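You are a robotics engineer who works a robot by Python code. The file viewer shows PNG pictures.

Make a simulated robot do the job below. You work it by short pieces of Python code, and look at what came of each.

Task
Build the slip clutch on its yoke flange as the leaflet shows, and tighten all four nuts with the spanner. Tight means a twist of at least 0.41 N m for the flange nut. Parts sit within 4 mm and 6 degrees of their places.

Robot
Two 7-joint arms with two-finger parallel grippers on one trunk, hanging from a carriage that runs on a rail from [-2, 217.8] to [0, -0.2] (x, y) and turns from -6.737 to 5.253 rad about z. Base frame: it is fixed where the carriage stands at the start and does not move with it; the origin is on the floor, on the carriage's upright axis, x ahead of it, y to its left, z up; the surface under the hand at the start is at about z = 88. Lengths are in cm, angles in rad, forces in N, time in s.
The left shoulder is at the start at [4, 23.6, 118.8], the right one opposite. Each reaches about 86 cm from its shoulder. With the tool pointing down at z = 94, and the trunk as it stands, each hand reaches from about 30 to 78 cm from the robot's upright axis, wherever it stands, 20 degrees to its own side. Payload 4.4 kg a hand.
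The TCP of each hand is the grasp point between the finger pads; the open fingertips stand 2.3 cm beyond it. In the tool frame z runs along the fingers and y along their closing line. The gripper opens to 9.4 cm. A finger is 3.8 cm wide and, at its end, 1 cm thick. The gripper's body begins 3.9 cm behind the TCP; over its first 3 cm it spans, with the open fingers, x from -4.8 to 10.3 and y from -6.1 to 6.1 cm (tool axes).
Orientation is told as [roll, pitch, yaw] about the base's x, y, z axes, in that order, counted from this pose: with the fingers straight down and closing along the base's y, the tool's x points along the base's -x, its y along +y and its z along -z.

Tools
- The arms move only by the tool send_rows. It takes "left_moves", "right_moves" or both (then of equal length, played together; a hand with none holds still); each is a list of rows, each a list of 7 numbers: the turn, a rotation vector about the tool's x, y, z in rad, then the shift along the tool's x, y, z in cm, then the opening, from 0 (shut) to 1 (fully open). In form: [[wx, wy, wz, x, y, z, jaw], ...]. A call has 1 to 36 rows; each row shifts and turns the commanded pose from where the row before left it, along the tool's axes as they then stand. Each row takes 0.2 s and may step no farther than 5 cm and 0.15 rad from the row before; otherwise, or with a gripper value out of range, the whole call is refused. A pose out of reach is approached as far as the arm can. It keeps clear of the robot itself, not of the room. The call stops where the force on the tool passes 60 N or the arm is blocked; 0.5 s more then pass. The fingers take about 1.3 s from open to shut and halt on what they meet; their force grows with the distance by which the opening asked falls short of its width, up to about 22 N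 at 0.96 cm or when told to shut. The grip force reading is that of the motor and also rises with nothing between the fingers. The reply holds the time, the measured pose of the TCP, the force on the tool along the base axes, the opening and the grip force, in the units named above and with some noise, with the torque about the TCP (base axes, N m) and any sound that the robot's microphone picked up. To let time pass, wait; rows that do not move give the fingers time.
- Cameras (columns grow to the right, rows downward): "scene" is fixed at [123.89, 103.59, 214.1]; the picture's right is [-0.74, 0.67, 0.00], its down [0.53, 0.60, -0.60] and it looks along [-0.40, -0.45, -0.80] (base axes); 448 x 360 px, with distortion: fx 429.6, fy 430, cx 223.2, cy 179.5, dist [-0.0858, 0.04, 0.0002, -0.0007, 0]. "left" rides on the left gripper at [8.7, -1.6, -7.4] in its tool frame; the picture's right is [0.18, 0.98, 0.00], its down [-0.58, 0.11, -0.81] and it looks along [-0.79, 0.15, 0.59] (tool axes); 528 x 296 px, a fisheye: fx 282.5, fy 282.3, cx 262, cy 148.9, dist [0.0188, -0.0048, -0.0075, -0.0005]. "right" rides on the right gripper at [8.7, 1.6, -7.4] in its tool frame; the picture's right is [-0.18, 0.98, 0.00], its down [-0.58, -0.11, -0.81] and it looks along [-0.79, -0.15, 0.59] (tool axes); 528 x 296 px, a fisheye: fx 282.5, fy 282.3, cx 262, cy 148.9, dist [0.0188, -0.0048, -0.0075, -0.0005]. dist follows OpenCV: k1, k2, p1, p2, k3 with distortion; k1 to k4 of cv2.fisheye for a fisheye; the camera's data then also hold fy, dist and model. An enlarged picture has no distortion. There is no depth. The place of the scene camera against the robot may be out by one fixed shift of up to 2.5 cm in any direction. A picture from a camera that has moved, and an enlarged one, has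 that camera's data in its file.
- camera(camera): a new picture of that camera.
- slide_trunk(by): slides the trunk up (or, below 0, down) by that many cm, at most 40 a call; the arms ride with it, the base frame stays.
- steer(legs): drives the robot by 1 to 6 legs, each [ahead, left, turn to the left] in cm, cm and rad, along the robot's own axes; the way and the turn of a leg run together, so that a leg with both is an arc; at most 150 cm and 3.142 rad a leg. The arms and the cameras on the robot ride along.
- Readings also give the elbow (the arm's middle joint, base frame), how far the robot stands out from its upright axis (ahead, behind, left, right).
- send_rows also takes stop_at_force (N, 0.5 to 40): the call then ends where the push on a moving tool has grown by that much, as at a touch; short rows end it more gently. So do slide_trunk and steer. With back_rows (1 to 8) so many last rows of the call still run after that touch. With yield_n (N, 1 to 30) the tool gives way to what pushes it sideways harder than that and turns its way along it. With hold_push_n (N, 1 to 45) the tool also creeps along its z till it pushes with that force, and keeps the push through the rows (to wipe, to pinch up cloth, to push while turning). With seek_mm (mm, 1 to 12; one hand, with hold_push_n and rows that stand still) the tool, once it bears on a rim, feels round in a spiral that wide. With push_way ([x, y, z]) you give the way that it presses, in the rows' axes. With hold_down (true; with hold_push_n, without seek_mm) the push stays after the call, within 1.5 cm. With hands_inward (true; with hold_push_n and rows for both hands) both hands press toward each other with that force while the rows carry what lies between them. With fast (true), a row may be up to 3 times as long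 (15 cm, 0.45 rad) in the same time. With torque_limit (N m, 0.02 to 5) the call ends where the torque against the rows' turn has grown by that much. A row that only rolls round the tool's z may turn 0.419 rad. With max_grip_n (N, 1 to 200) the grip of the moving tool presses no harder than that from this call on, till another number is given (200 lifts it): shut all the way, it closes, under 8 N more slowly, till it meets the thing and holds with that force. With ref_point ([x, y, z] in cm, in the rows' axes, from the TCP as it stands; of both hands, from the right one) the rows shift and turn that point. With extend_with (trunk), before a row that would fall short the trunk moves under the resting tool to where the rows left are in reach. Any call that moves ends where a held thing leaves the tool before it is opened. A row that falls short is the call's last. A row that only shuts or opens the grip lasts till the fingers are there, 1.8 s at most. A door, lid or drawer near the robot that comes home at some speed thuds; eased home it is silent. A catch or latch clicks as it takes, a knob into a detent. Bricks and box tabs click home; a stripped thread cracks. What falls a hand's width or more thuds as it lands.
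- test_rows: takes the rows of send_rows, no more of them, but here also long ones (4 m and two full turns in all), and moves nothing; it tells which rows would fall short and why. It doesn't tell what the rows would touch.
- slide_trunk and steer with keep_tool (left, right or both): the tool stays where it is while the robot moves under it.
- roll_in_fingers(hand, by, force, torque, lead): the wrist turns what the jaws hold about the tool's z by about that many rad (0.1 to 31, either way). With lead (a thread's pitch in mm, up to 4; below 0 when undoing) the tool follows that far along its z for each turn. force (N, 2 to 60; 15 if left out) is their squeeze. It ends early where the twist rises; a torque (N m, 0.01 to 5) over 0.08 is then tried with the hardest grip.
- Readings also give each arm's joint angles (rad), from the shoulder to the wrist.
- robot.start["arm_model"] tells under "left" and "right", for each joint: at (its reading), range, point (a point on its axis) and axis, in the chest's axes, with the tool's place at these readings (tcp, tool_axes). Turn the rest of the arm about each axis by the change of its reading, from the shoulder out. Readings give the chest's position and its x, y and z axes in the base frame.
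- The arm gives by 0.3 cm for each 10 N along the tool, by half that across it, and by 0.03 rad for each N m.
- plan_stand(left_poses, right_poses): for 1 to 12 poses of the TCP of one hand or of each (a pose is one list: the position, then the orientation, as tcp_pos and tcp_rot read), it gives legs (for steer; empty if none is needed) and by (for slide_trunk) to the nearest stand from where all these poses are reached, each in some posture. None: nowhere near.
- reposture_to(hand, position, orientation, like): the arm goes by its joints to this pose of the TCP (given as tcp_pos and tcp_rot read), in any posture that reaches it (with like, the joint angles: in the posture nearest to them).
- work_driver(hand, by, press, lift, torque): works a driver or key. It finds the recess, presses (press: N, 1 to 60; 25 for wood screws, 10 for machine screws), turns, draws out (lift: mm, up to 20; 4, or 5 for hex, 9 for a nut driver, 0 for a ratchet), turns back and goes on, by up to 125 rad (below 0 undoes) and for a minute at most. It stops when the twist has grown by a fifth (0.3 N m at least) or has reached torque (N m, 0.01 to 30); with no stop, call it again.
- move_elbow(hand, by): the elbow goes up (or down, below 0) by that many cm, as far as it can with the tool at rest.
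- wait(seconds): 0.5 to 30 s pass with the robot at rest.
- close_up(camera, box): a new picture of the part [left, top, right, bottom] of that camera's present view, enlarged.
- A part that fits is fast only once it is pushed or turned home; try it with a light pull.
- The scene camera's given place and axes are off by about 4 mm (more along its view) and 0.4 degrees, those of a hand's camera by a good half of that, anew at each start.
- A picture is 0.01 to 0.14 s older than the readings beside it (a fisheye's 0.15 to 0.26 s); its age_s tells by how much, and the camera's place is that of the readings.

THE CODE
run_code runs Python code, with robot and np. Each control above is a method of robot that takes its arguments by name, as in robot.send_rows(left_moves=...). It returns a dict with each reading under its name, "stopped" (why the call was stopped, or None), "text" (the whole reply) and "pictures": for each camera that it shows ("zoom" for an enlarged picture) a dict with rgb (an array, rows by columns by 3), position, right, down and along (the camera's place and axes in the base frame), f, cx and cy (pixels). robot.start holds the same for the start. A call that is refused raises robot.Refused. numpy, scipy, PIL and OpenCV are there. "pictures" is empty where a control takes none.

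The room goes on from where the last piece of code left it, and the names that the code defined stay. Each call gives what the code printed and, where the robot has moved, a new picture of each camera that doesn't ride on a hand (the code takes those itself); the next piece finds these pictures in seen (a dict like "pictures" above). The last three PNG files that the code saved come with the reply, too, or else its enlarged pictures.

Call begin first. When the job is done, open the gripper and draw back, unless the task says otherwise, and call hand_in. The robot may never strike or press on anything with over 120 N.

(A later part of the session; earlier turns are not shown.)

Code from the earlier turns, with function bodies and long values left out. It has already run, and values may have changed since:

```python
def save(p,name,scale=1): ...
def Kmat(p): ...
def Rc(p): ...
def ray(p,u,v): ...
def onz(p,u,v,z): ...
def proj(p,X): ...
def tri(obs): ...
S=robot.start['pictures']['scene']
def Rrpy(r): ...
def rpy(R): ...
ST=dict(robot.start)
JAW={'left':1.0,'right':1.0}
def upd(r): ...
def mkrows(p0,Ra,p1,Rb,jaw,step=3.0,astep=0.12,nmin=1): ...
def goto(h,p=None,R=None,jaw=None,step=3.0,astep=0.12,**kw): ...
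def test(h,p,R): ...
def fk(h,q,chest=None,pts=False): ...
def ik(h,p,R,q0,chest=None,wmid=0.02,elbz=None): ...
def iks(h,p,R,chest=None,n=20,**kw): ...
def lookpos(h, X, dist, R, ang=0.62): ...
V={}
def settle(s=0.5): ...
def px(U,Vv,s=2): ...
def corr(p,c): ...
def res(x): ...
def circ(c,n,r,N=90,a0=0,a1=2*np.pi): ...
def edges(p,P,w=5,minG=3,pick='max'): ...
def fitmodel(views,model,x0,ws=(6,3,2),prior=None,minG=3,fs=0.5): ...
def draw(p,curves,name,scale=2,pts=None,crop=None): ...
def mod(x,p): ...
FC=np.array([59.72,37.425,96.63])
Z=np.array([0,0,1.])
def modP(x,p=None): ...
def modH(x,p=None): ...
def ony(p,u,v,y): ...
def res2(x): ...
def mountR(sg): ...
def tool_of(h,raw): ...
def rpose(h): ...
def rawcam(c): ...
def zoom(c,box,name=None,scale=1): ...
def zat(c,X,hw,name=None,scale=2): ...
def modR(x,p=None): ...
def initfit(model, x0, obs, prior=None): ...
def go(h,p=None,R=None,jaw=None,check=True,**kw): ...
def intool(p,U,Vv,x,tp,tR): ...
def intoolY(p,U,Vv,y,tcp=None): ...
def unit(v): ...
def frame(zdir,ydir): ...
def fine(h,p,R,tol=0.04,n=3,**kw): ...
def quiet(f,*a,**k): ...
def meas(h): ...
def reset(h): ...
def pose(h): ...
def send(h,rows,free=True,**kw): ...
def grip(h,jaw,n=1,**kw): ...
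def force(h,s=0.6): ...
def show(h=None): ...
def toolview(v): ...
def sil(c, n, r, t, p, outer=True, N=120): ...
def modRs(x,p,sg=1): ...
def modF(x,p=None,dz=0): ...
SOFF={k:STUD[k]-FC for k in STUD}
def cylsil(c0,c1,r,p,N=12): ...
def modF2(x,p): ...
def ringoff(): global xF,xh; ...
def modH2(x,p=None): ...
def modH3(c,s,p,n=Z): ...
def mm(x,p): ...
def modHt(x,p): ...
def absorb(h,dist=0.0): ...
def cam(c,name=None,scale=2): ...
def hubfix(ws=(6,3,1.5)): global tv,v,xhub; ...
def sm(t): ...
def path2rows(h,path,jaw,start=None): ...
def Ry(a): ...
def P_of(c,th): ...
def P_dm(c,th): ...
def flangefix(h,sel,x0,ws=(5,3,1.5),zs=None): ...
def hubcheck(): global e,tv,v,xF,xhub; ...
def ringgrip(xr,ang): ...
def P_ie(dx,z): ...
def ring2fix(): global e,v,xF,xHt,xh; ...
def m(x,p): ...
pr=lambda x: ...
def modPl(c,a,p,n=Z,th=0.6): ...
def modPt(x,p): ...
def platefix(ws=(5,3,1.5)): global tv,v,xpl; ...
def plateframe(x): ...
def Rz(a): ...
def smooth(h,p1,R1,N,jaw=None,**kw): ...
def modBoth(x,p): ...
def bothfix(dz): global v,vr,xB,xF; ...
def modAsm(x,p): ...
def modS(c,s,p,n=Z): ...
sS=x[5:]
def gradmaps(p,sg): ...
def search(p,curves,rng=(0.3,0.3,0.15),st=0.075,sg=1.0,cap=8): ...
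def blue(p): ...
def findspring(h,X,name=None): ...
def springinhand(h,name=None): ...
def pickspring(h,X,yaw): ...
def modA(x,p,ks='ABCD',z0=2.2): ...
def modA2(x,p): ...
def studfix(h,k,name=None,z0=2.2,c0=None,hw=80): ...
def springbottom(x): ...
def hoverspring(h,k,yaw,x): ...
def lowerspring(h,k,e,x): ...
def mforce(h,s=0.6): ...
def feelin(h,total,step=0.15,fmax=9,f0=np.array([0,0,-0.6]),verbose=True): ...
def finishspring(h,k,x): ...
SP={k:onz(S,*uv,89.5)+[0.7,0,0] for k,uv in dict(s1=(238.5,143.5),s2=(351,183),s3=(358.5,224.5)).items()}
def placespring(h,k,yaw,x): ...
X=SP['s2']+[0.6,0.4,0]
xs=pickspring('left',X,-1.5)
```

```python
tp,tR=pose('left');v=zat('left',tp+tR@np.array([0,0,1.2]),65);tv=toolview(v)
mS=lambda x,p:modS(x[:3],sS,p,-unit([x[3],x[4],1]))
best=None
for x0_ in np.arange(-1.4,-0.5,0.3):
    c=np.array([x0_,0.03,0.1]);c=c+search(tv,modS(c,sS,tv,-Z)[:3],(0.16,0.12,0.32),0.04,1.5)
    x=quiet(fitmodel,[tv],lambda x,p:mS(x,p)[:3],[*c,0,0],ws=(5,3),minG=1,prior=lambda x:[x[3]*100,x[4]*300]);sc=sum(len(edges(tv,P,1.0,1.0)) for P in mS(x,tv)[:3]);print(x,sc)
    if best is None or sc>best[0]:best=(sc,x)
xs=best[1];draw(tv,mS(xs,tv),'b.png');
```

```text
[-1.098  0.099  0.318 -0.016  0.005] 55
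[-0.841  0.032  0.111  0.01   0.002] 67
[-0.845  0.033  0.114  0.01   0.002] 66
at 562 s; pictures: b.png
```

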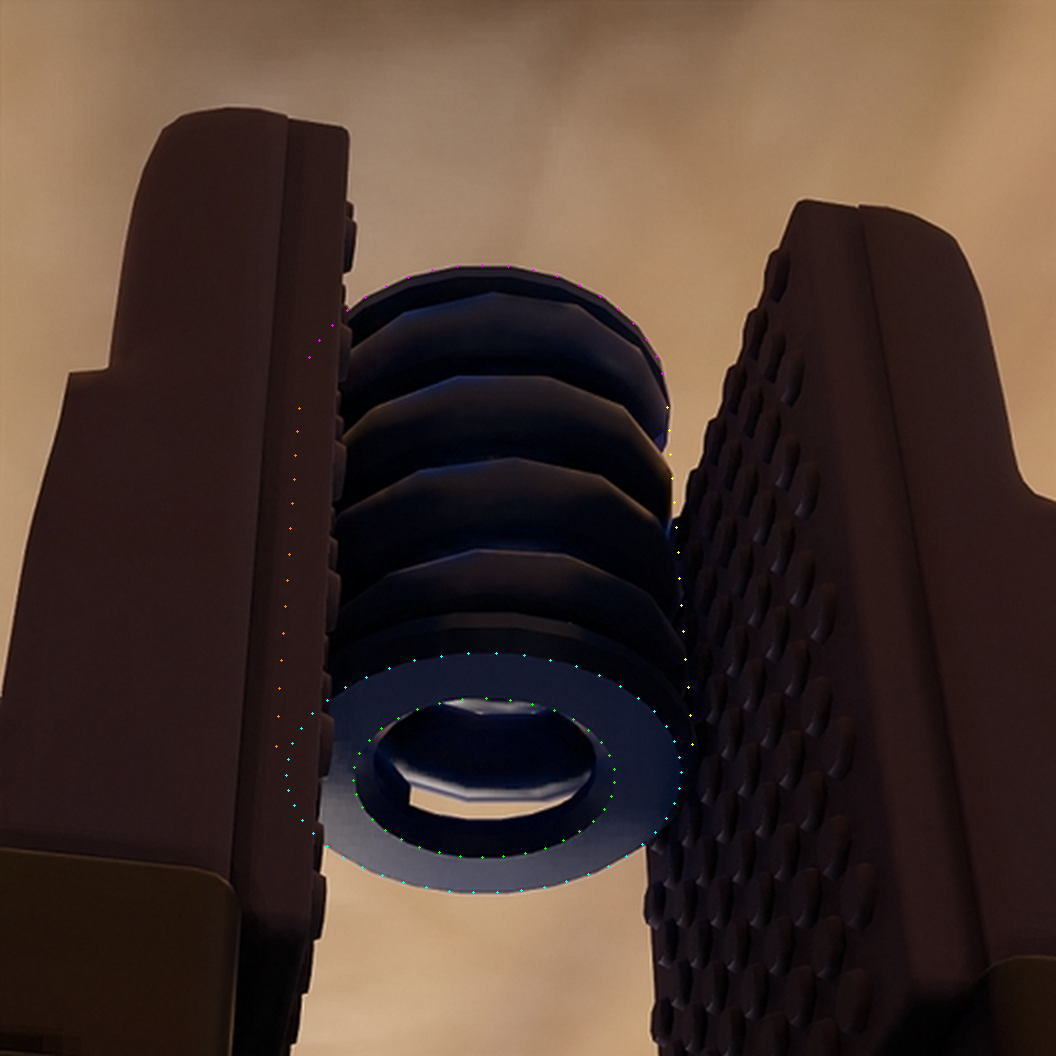

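```python
go('left',[32,69,106],step=3);go('left',[50,86,114],step=3)
upd(robot.steer(legs=[[0,-30.5,0],[0,0,-0.31]]));reset('left');reset('right');show();print(ST['robot x, y, heading'])
go('left',[55,44,112],[0,0,-0.78])
print(placespring('left','B',-0.78,xs));show('left')
```

```text
(pose off by [0.039 0.381 0.043] [0.04  0.381 0.013] )
left pos [ 52.73  39.1  114.07] cmd [ 52.73  39.1  114.07] rot [-0.004  0.002 -1.806] F [-0.5, -0.1, 0.1] T [0.01, -0.03, 0.03] w 2.33 gf 22.3 
    q [1.504, 0.656, -1.342, 1.836, 1.573, -1.77, -0.342] elb [46.39, 70.34, 123.7] t 569.4 chestz 125.3 
right pos [ 47.33  -2.84 125.93] cmd [ 47.33  -2.84 125.93] rot [ 0.005 -0.    -1.489] F [-1.3, 0.1, 0.3] T [0.0, 0.0, -0.03] w 9.38 gf 0.0 
    q [2.035, 0.707, -1.829, 1.47, -1.23, 1.653, -1.21] elb [16.89, -13.78, 138.27] t 569.4 chestz 125.3 
[-0.34, 38.47, -0.29]
flange [59.677 37.443 96.569] [-0.001 -0.003  0.   ] bottom - tip [0.078 0.036 1.934]
STOPPED: stopped in row 5 (left hand): the force on the tool changed by as much as was asked; the commanded pose now lies on the row's line, as far along as the tool got
bottom z 98.74116580936153 [-0.6, 0.52, -0.1]
True
left pos [ 53.59  43.4  110.03] cmd [ 53.62  43.38 109.98] rot [ 0.     0.004 -0.781] F [0.4, 0.6, 0.2] T [-0.03, -0.02, -0.01] w 4.73 gf 0.1 
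    q [1.429, 0.768, -1.351, 1.881, 1.513, -1.721, 0.607] elb [44.59, 74.59, 121.82] t 586.1 chestz 124.98
at 586 s; pictures: scene, a.png, c.png
```

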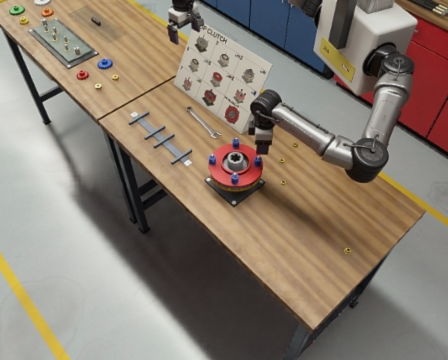

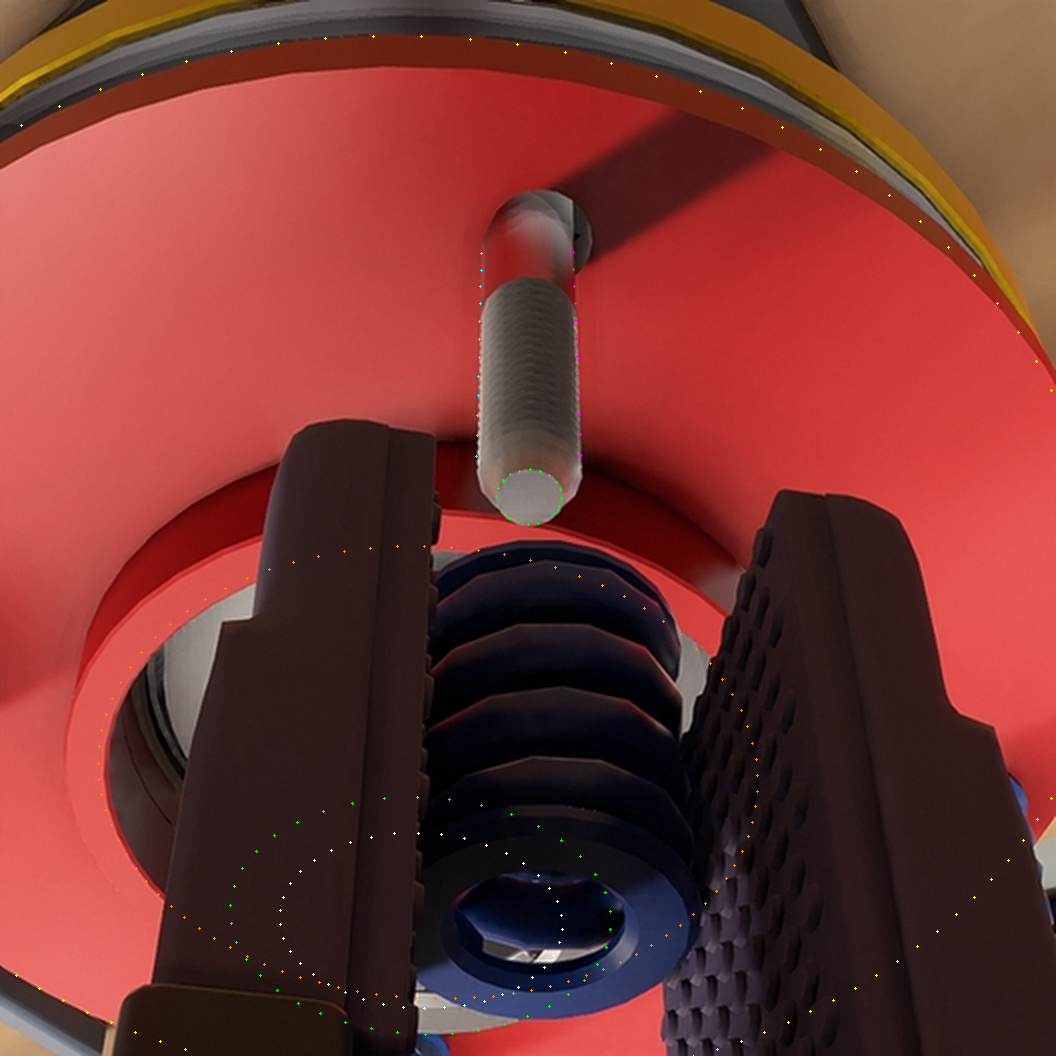

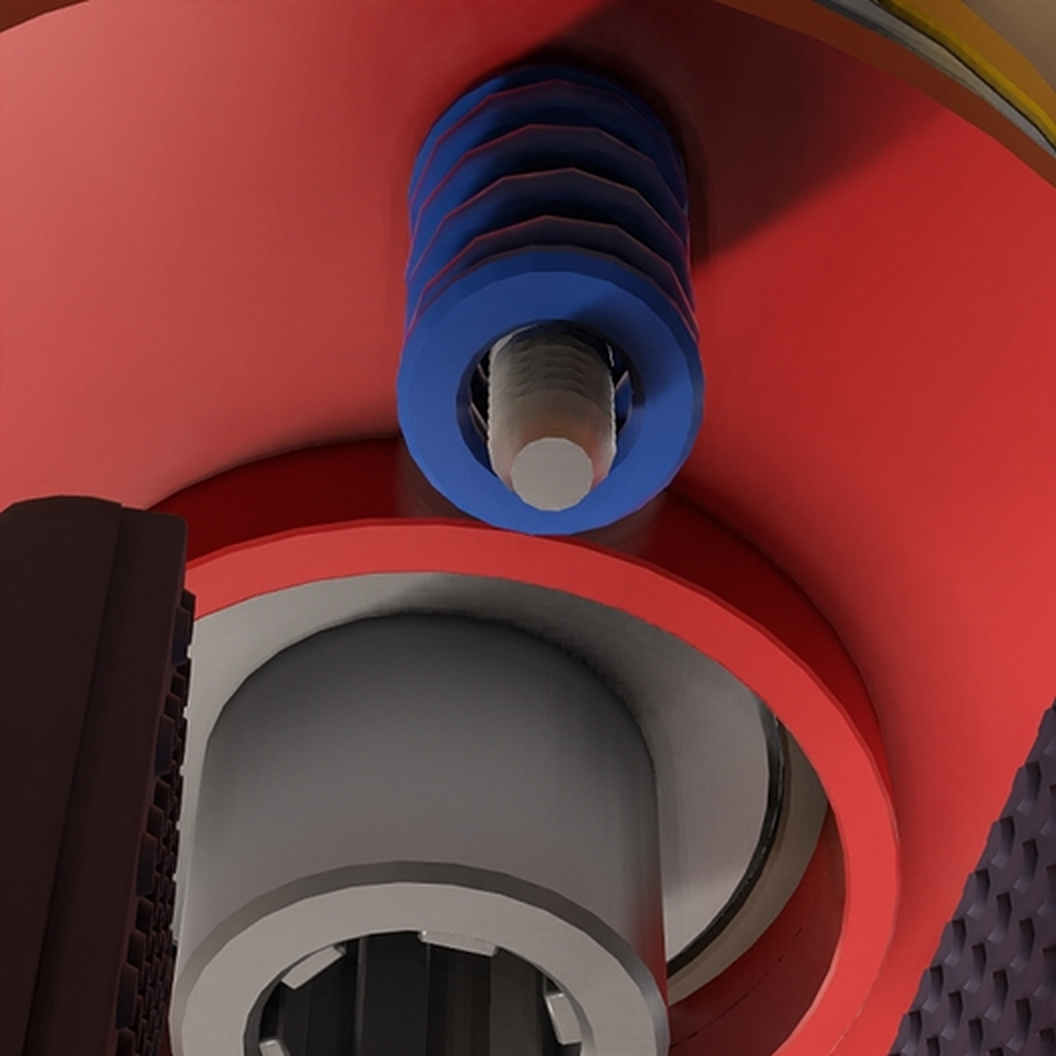

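```python
NP={k:onz(S,*uv,88.6)+[1.15,0.45,0] for k,uv in dict(n1=(295,145),n2=(282,160.5),n3=(283.5,182.3),n4=(347.5,250.7)).items()};print(NP)
X=NP['n3'];R=Rrpy([0,0,-1.3]);go('left',[X[0]-0.5,X[1]+1.5,110],R);go('left',[X[0]-0.5,X[1]+1.5,95],R,step=2);settle();show('left')
V['n3a']=zat('left',X,45,'a.png')
R=Rrpy([0,0,0.2]);go('left',[X[0]-1.5,X[1]-0.3,95],R);settle();V['n3b']=zat('left',X,45,'b.png')
```

```text
{'n1': array([30.182, 40.169, 88.6  ]), 'n2': array([39.673, 42.157, 88.6  ]), 'n3': array([46.738, 49.589, 88.6  ]), 'n4': array([51.345, 82.859, 88.6  ])}
left pos [46.24 51.26 94.84] cmd [46.24 51.17 94.9 ] rot [ 0.004 -0.    -1.298] F [0.9, -0.1, -0.4] T [0.01, -0.04, 0.01] w 4.73 gf 0.1 
    q [1.145, 1.009, -1.496, 2.131, 1.222, -1.449, 0.129] elb [38.71, 82.72, 116.11] t 590.0 chestz 125.16
at 593 s; pictures: scene, a.png, b.png
```

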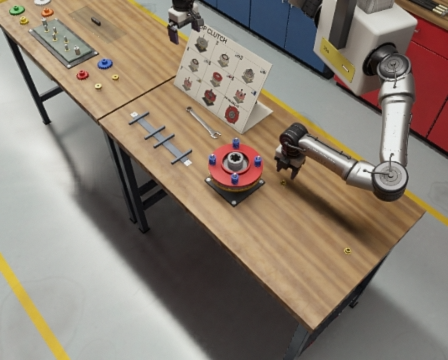

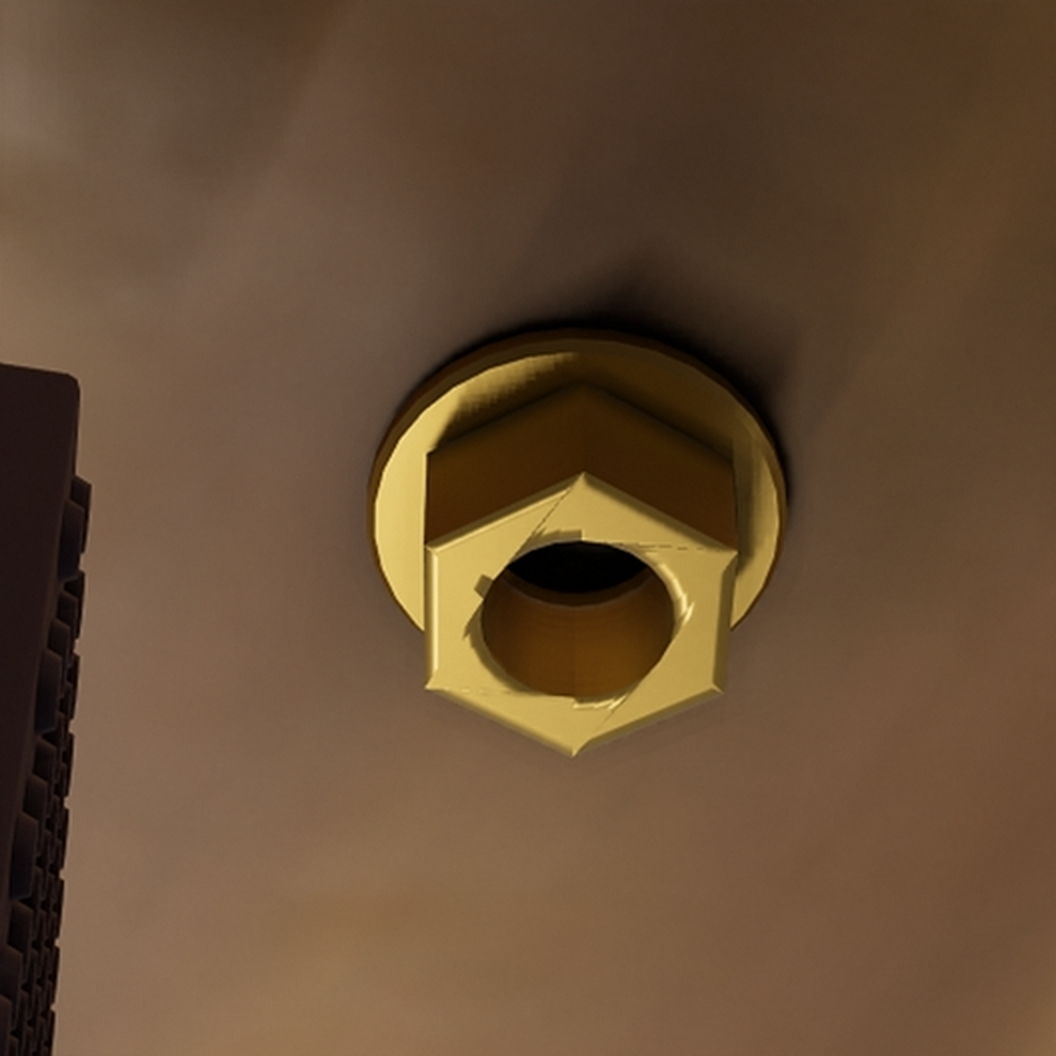

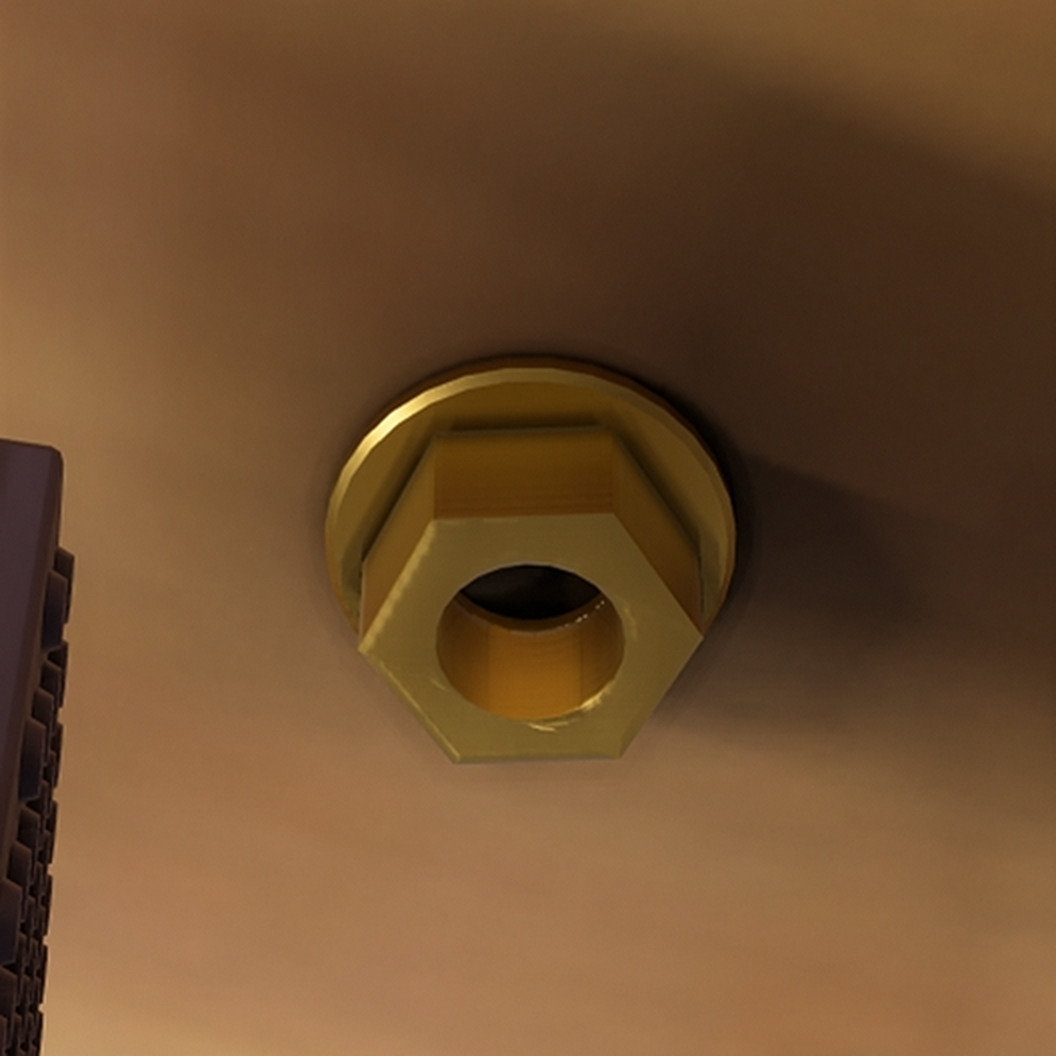

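```python
def nutframe(n):
    n=unit(n);u=unit(np.cross([0,1,0],n));return u,np.cross(n,u),n
def hexpts(c,a,r,n=Z):
    u,w,n=nutframe(n);return np.array([np.array(c)+r*(np.cos(a+k*np.pi/3)*u+np.sin(a+k*np.pi/3)*w) for k in range(6)])
def modN(c,a,s,p,n=Z):
    # c: centre of top face; s: corner radius, bore radius, flange radius, depth of flange rim
    H=hexpts(c,a,s[0],n);t=np.linspace(0.12,0.88,8)[:,None];L=[H[k]+t*(H[(k+1)%6]-H[k]) for k in range(6)]
    u,w,n=nutframe(n);d=p['position']-np.array(c);b=np.arctan2(d@w,d@u)
    return L+[circ(c,n,s[1],30),circ(np.array(c)-s[3]*n,n,s[2],30,b-1.9,b+1.9)]
ca=[(584,473),(737,552),(722,692),(574,755),(426,687),(426,547)];cb=[(434,518),(613,512),(703,635),(621,758),(456,764),(358,651)]
X,e=tri([(V['n3a'],*px(579,618)),(V['n3b'],*px(530,641))]);print(X,e)
for vv,cc in ((V['n3a'],ca),(V['n3b'],cb)):
    Q=np.array([onz(vv,*px(*q),X[2]) for q in cc]);c=Q.mean(0);print(c,np.linalg.norm(Q-c,axis=1),np.arctan2(*(Q-c).T[1::-1])%(np.pi/3))
aN=np.median(np.arctan2(*(Q-c).T[1::-1])%(np.pi/3))
V['n3a']['i']=0;V['n3b']['i']=1
x=fitmodel([V['n3a'],V['n3b']],lambda x,p:modN([x[2*p['i']],x[2*p['i']+1],x[4]],x[5],x[6:],p),[X[0],X[1],X[0],X[1],X[2],aN,0.98,0.53,1.22,1.1],ws=(8,4,2),minG=1,prior=lambda x:[(x[6]-0.981)*300]);print(x)
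sN=x[6:];NZ=x[4];N3=np.array([x[2],x[3],x[4]]);aN=x[5];draw(V['n3b'],modN(N3,aN,sN,V['n3b']),'a.png');
```

```text
[46.984 49.671 89.041] [0.027933170271578576, 0.027933170271578423]
[47.016 49.633 89.041] [0.958 0.961 0.949 0.953 0.963 0.952] [0.954 0.95  0.952 0.96  0.949 0.959]
[46.962 49.684 89.041] [0.965 0.961 0.959 0.965 0.962 0.968] [0.949 0.954 0.965 0.955 0.96  0.964]
fit n 163 med 0.18 inl 0.91
[47.082 49.493 47.11  49.735 88.843  0.952  0.981  0.536  1.188  1.017]
at 593 s; pictures: a.png
```

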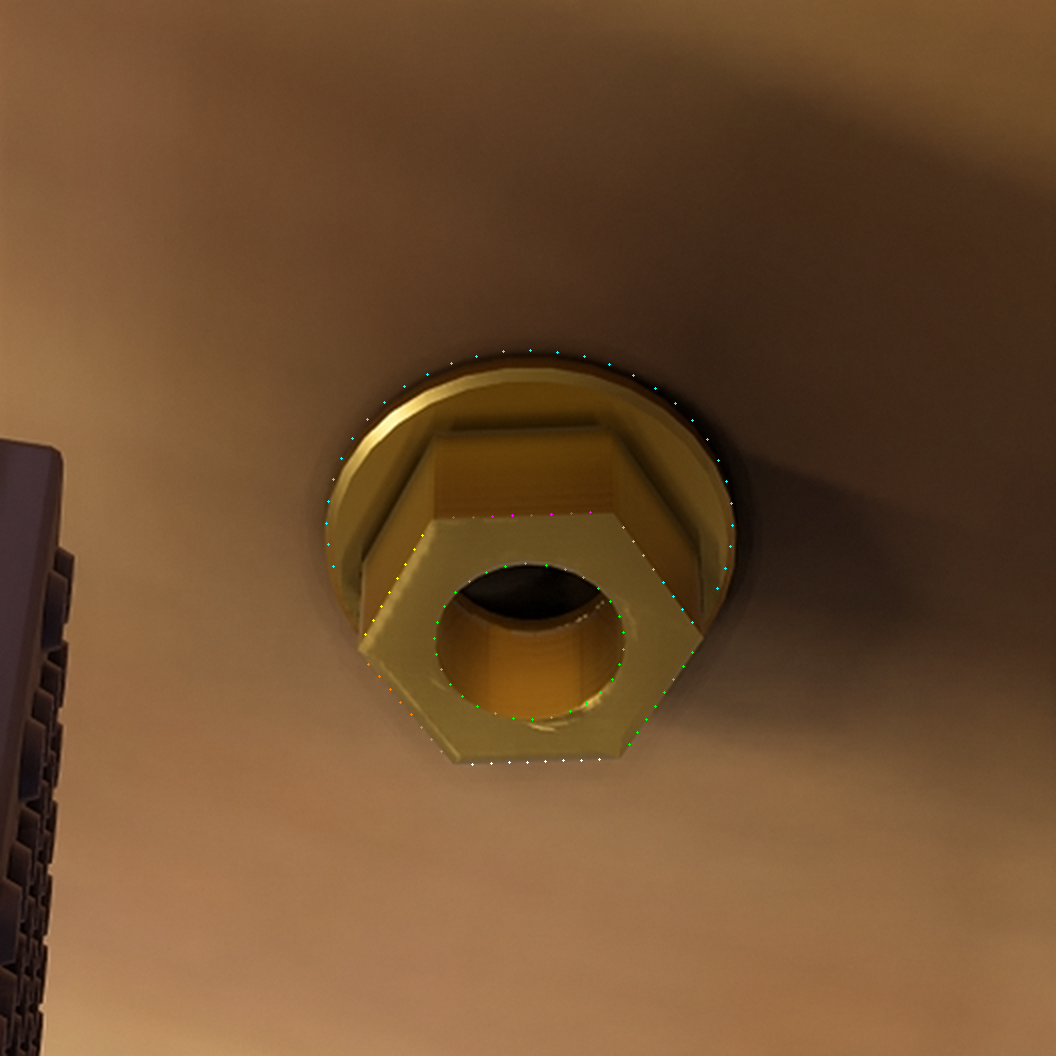

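```python
x=fitmodel([V['n3a'],V['n3b']],lambda x,p:modN([x[2*p['i']],x[2*p['i']+1],x[4]],x[5],x[6:],p),x,ws=(4,2),minG=1,prior=lambda x:[(x[6]-0.966)*300]);print(x)
sN=x[6:];NZ=x[4];N3=np.array([x[2],x[3],x[4]]);aN=x[5]
AX=np.array([-0.05,0.035])
def nutfit(v,c,a,rng=(0.3,0.3,0),zs=5,angs=(0,),n=Z,sg=1.5,st=0.04):
    best=None
    for da in angs:
        c1=np.array(c)+search(v,modN(c,a+da,sN,v,n)[:7],rng,st,sg,cap=5)
        x=quiet(fitmodel,[v],lambda x,p:modN(x[:3],x[3],sN,p,n)[:7],[*c1,a+da],ws=(6,3,2),minG=0.8,prior=lambda x:[(x[2]-c[2])*zs])
        sc=sum(len(edges(v,P,1.0,0.8)) for P in modN(x[:3],x[3],sN,v,n)[:7])
        if best is None or sc>best[0]: best=(sc,x)
    return best[1],best[0]
def picknut(h,c,a,yaw0):
    k=np.round((yaw0-(a+np.pi/6-np.pi/2))/(np.pi/3));yaw=a+np.pi/6-np.pi/2+k*np.pi/3;R=Rrpy([0,0,yaw]);off=-R@np.array([*AX,0]);print('yaw',yaw)
    goto(h,np.array(c)+off+[0,0,3.6],R,jaw=0.34,step=1.5);settle()
    for zt in (2.0,1.62,1.62,1.62):
        v=zat(h,c,45);x,sc=nutfit(v,c,a,rng=(0.32,0.32,0));tp,tR=v['tcp'];t=tR.T@(x[:3]-tp);print('nut in tool',t,sc,x[3]-a)
        c=x[:3]*[1,1,0]+[0,0,NZ]
        if sc<55: draw(v,modN(x[:3],x[3],sN,v),'a.png');print('poor fit');return None
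        if abs(t[0]-AX[0])<0.07 and abs(t[1]-AX[1])<0.12 and abs(t[2]-1.62)<0.1: break
        p,R_=pose(h);goto(h,p+R@(t-[*AX,zt]),R,step=0.4,stop_at_force=3,free=False);settle()
    draw(v,modN(x[:3],x[3],sN,v),'a.png')
    grip(h,0.23);grip(h,0.0);print('w',ST[h+'_width'],ST[h+'_gripper_force'],ST[h+'_mean force'])
    p,_=pose(h);goto(h,p+[0,0,3],step=1);settle();return nutinhand(h,'b.png')
def nutinhand(h,name=None,c=None):
    tp,tR=pose(h);v=zat(h,tp+tR@np.array([0,0,1.9]),45);tv=toolview(v)
    x,sc=nutfit(tv,[*AX,1.62] if c is None else c,0.0,rng=(0.24,0.08,0.2),zs=1,n=-Z);print('in hand',x,sc)
    if name: draw(tv,modN(x[:3],x[3],sN,tv,-Z),name)
    return x
xn=picknut('left',N3,aN,-1.2)
```

```text
fit n 166 med 0.22 inl 0.91
[47.006 49.643 46.957 49.675 89.053  0.951  0.966  0.528  1.177  0.986]
yaw -1.143046296866094
nut in tool [-0.044 -0.038  3.703] 67 -0.00015870598453171514
nut in tool [-0.092 -0.152  2.042] 68 -0.002224115174793595
nut in tool [-0.097  0.134  1.584] 72 -0.002749676772233811
w 1.62 22.3 [0.02, -0.01, 0.16]
in hand [-0.069  0.039  1.557  0.001] 46
at 603 s; pictures: scene, a.png, b.png
```

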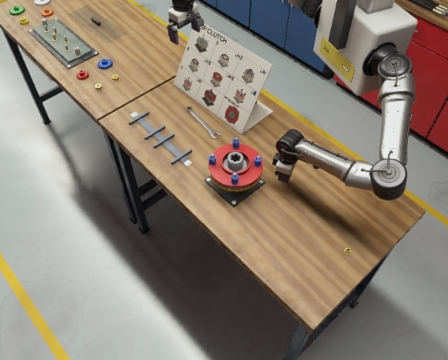

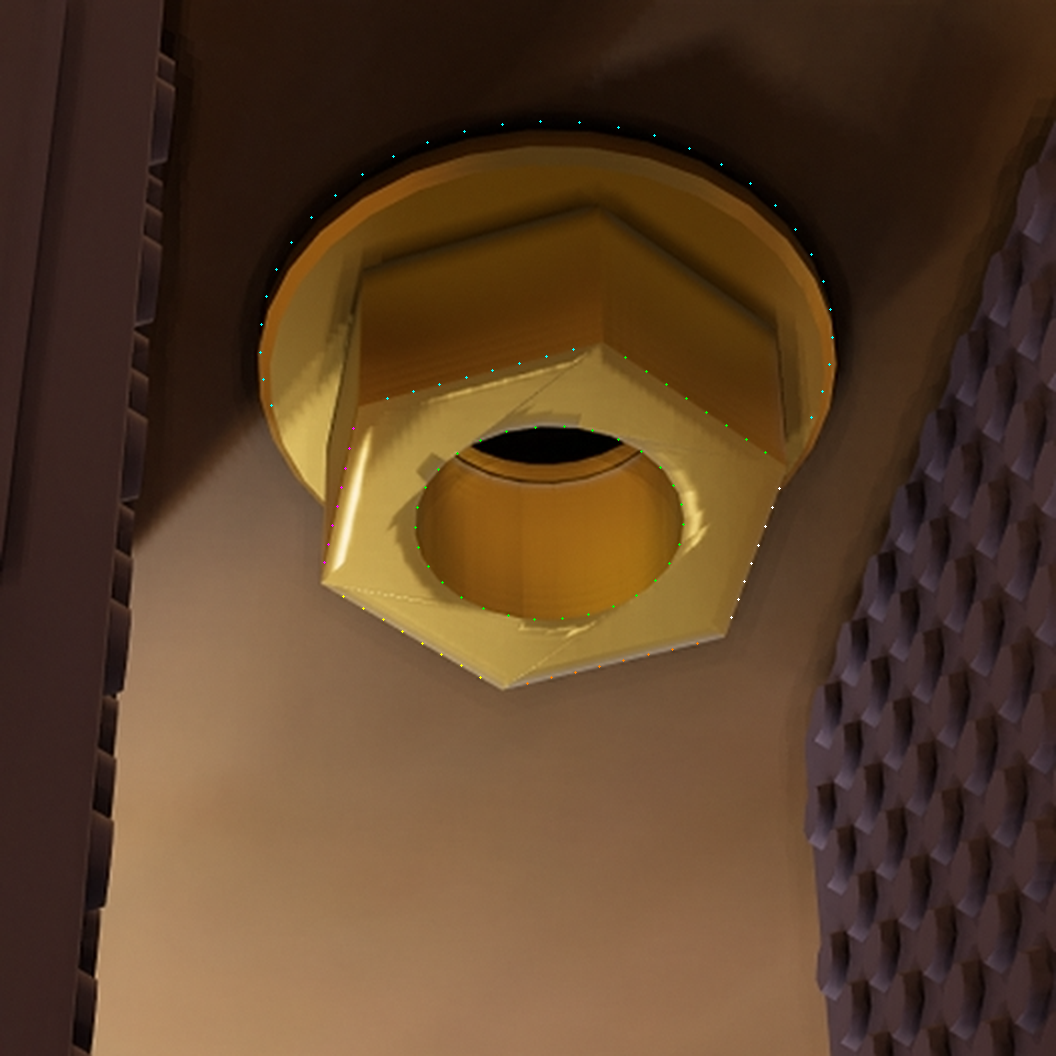

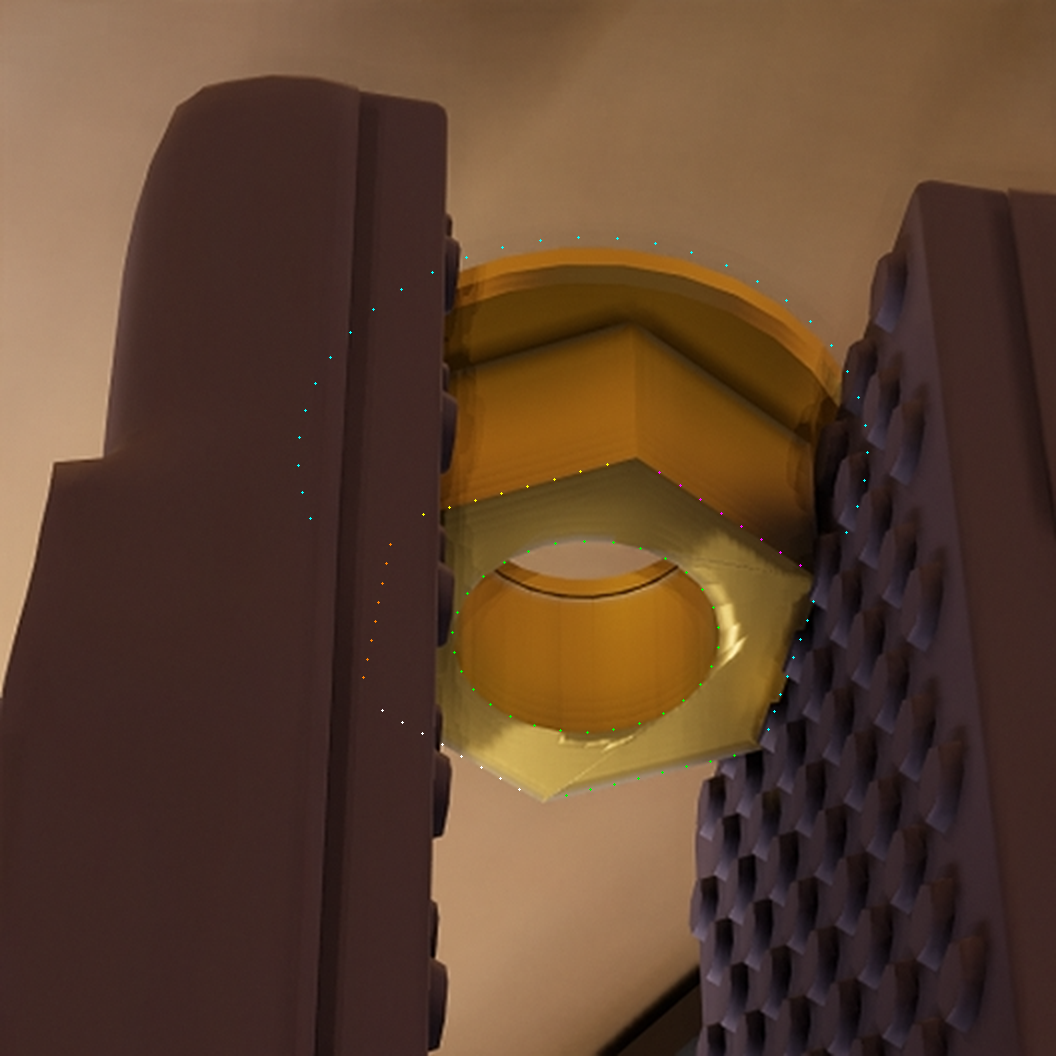

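```python
def tipfix(h,k,name=None,c0=None):
    T=(FC+SOFF[k]) if c0 is None else c0;v=zat(h,T-[0,0,0.6],45)
    def mod(x,p): 
        c=np.array([x[0],x[1],T[2]]);return [circ(c,Z,0.3,24)]+cylsil(c-[0,0,0.45],c-[0,0,1.1],0.49,p,8)
    c=T+search(v,mod(T,v),(0.48,0.48,0),0.03,1.5,cap=6)
    x=quiet(fitmodel,[v],mod,c[:2],ws=(5,3),minG=1);sc=sum(len(edges(v,P,1.2,1.0)) for P in mod(x,v))
    if name: draw(v,mod(x,v),name)
    return v,np.array([*x,T[2]]),sc
def nutbottom(x): return x[:3]+[0,0,0.96]
def hovernut(h,k,yaw,x,gap=1.9):
    R=Rrpy([0,0,yaw]);p,R_=pose(h);goto(h,[p[0],p[1],108.5],step=4);T=FC+SOFF[k]+[0,0,gap]-R@nutbottom(x)
    go(h,T+[0,0,1.2],R,step=3.5);settle();absorb(h,20);goto(h,T,R,step=1);settle()
hovernut('left','B',-0.4,xn);show('left')
v1,T1,sc=tipfix('left','B','a.png');tp,tR=v1['tcp'];print(T1,sc,'tip in tool',tR.T@(T1-tp))
send('left',[[0,0,np.pi/8,0,0,0,0]]*4,free=False);settle();show('left')
v2,T2,sc=tipfix('left','B','b.png');tp,tR=v2['tcp'];print(T2,sc,'tip in tool',tR.T@(T2-tp))
def twoview(v1,T1,v2,T2):
    # rays in frames pinned to the wrist axis, so that errors of the position reading drop out
    O=[]
    for v,T in ((v1,T1),(v2,T2)):
        tp,tR=v['tcp'];q=dict(v);q['position']=v['position']-(tp+tR@np.array([*AX,0]));O.append((q,*proj(v,T)[0]))
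    return tri(O)
print(twoview(v1,T1,v2,T2))
```

```text
left pos [ 54.16  42.84 107.28] cmd [ 54.15  42.79 107.29] rot [-0.003 -0.003 -0.398] F [0.3, 0.4, 0.0] T [0.0, 0.01, -0.02] w 1.61 gf 21.9 
    q [1.381, 0.756, -1.356, 1.859, 1.461, -1.684, 0.974] elb [44.93, 74.16, 119.82] t 607.9 chestz 124.93 
[ 54.34   42.838 102.92 ] 20 tip in tool [-0.119  0.089  4.43 ]
left pos [ 54.04  42.77 107.17] cmd [ 54.15  42.79 107.29] rot [-0.004  0.002 -1.964] F [-0.2, -0.3, 0.1] T [0.02, 0.0, 0.0] w 1.61 gf 21.7 
    q [1.4, 0.756, -1.405, 1.855, 1.47, -1.655, -0.588] elb [44.72, 74.26, 121.44] t 609.6 chestz 125.57 
[ 54.159  42.688 102.92 ] 15 tip in tool [0.007 0.112 4.299]
(array([ 0.066, -0.004, -4.375]), [0.015324952403341707, 0.015324952403340386])
at 610 s; pictures: scene, a.png, b.png
```

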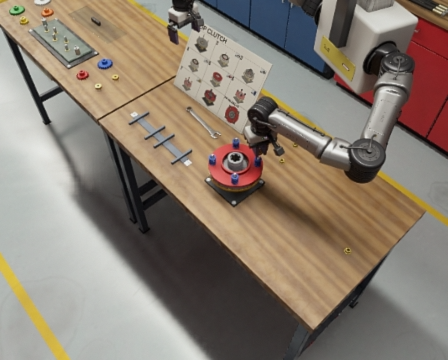

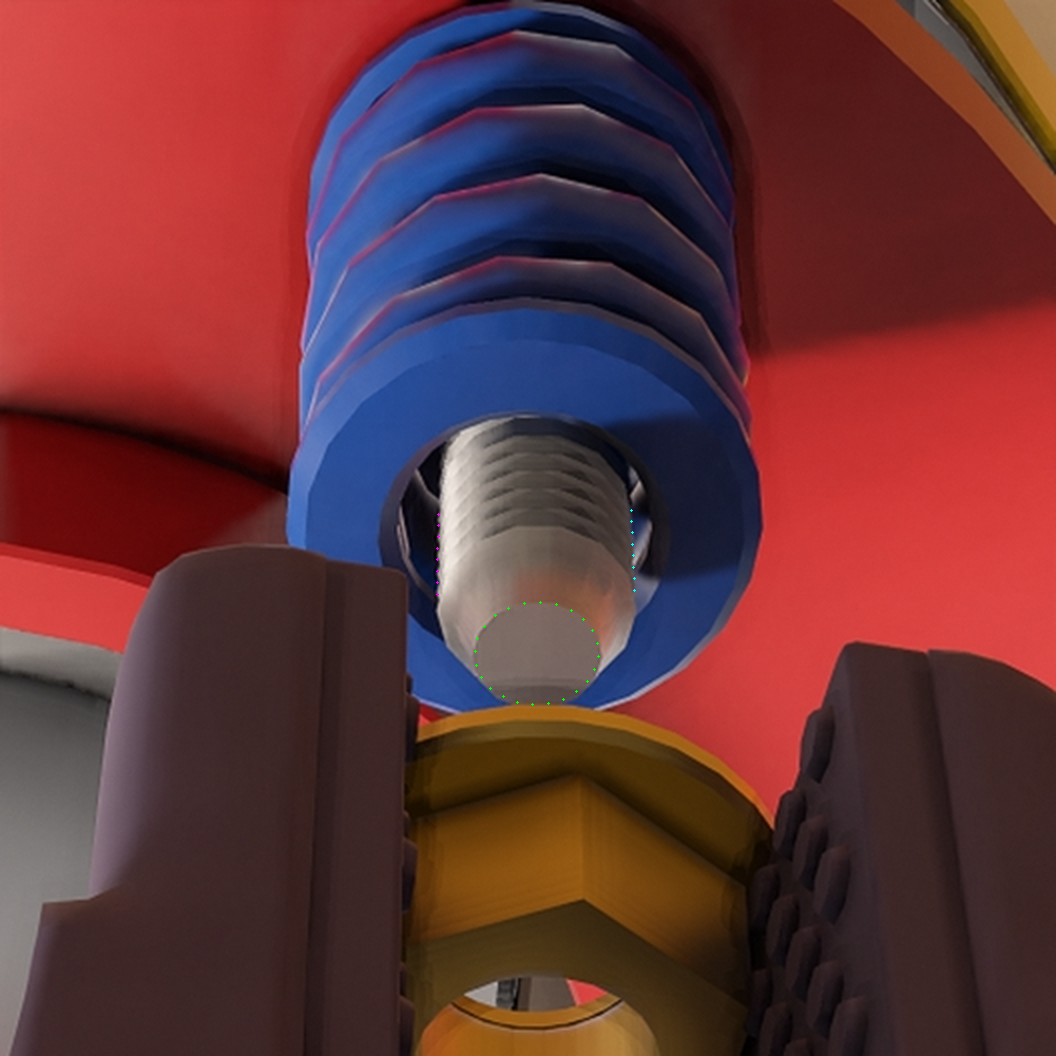

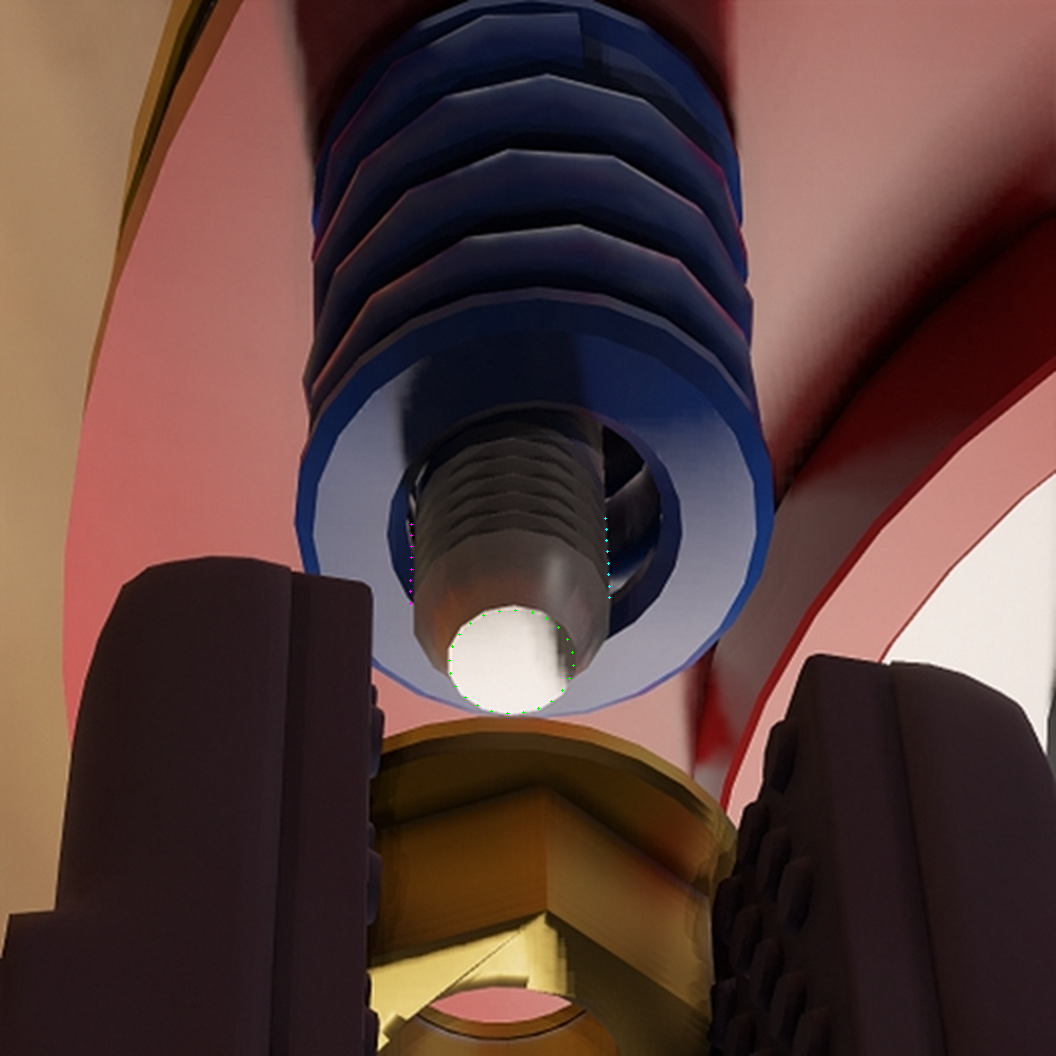

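```python
X,_=twoview(v1,T1,v2,T2);gap=-X[2]-nutbottom(xn)[2];print(gap)
p,R=pose('left');goto('left',p+[X[0],X[1],0.15-gap],step=0.6,free=False);F0=mforce('left',1.0);print(F0);z0=pose('left')[0][2]-0.15
for i in range(8):
    p,R=pose('left');goto('left',p+[0,0,-0.12],free=False);F=mforce('left')-F0;print(round(z0-pose('left')[0][2],2),F,ST['left_torque'],meas('left')[0])
    if np.linalg.norm(F)>3:break
zat('left',FC+SOFF['B'],45,'a.png');
```

```text
1.858399360597029
[ 0.07  0.08 -0.12]
-0.03 [-0.68 -0.06 -0.01] [0.03, 0.01, 0.0] [ 54.179  42.789 105.444]
0.09 [ 0.03 -0.35 -0.17] [-0.02, -0.02, -0.02] [ 54.114  42.813 105.274]
0.21 [-0.06 -0.04  0.  ] [0.02, 0.0, -0.02] [ 54.159  42.806 105.255]
0.33 [-0.14 -0.02 -0.08] [0.03, 0.03, -0.02] [ 54.151  42.839 105.131]
0.45 [-1.27  0.99  3.24] [0.02, 0.01, -0.01] [ 54.077  42.853 104.98 ]
at 617 s; pictures: scene, a.png
```

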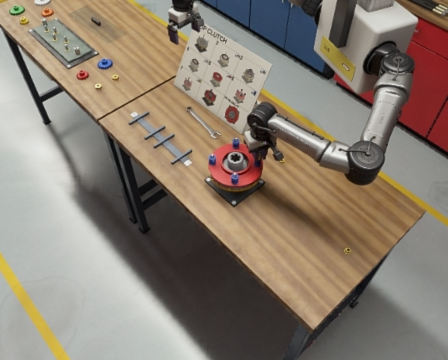

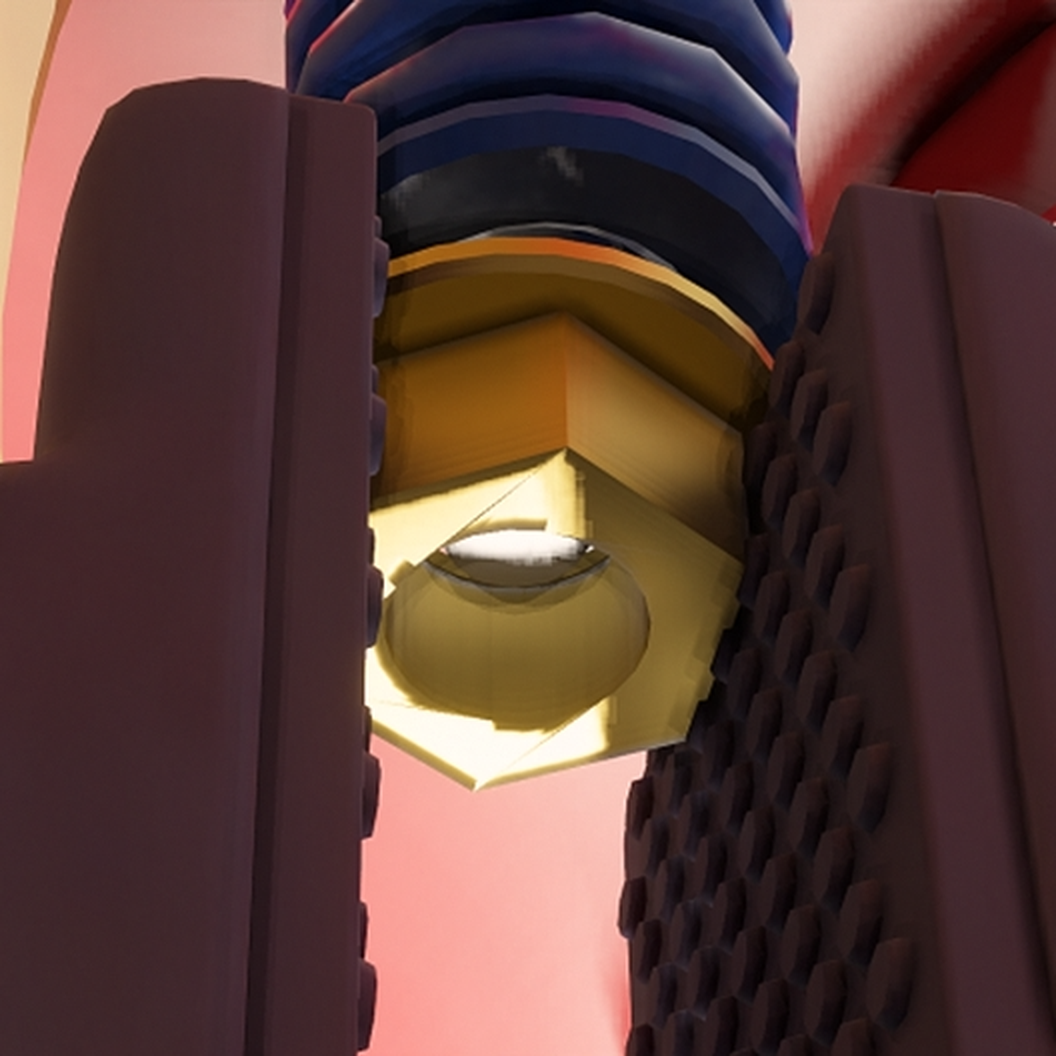

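```python
def extra(r): return [l for l in r['text'].split('\n') if not l.startswith(('left_','right_','trunk','robot x','stands','chest'))]
r=upd(robot.roll_in_fingers(hand='left',by=6.3,force=15,torque=0.08,lead=1.5));print(extra(r));JAW['left']=ST['left_width']/9.4;settle();reset('left');show('left')
def nutonstud(h,k,name=None,z=None):
    T=FC+SOFF[k];c=np.array([T[0],T[1],103.3 if z is None else z]);v=zat(h,c-[0,0,0.3],45);best=None
    for a in np.arange(0,np.pi/3-0.01,np.pi/18):
        c1=c+search(v,modN(c,a,sN,v)[:7],(0.42,0.42,0),0.06,2.0,cap=5)
        x=quiet(fitmodel,[v],lambda x,p:modN(x[:3],x[3],sN,p)[:7],[*c1,a],ws=(8,4,2),minG=0.8,prior=lambda x:[(x[2]-c[2])*1.0])
        sc=sum(len(edges(v,P,1.0,0.8)) for P in modN(x[:3],x[3],sN,v)[:7])
        if best is None or sc>best[0]:best=(sc,x)
    x=best[1];tp,tR=v['tcp']
    if name: draw(v,modN(x[:3],x[3],sN,v),name)
    print('nut',x,'score',best[0],'in tool',tR.T@(x[:3]-tp),'flat angle vs jaws',(x[3]+np.pi/6-(rpy(tR)[2]+np.pi/2)+np.pi/6)%(np.pi/3)-np.pi/6)
    return v,x
v,x=nutonstud('left','B','a.png')
```

```text
['time_s: 642.4', 'fingers rolled: 6.301', 'strokes: 4']
left pos [ 54.19  42.84 104.88] cmd [ 54.19  42.84 104.88] rot [-0.008 -0.005 -1.997] F [-0.8, 0.7, -0.5] T [0.0, 0.05, -0.02] w 2.65 gf 0.0 
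    q [1.175, 0.717, -1.164, 1.845, 1.328, -1.778, -0.663] elb [43.56, 73.15, 115.25] t 642.9 chestz 125.61 
nut [ 54.251  42.848 103.3     1.155] score 57 in tool [-0.041  0.04   1.584] flat angle vs jaws 0.010726269021464563
at 643 s; pictures: scene, a.png
```

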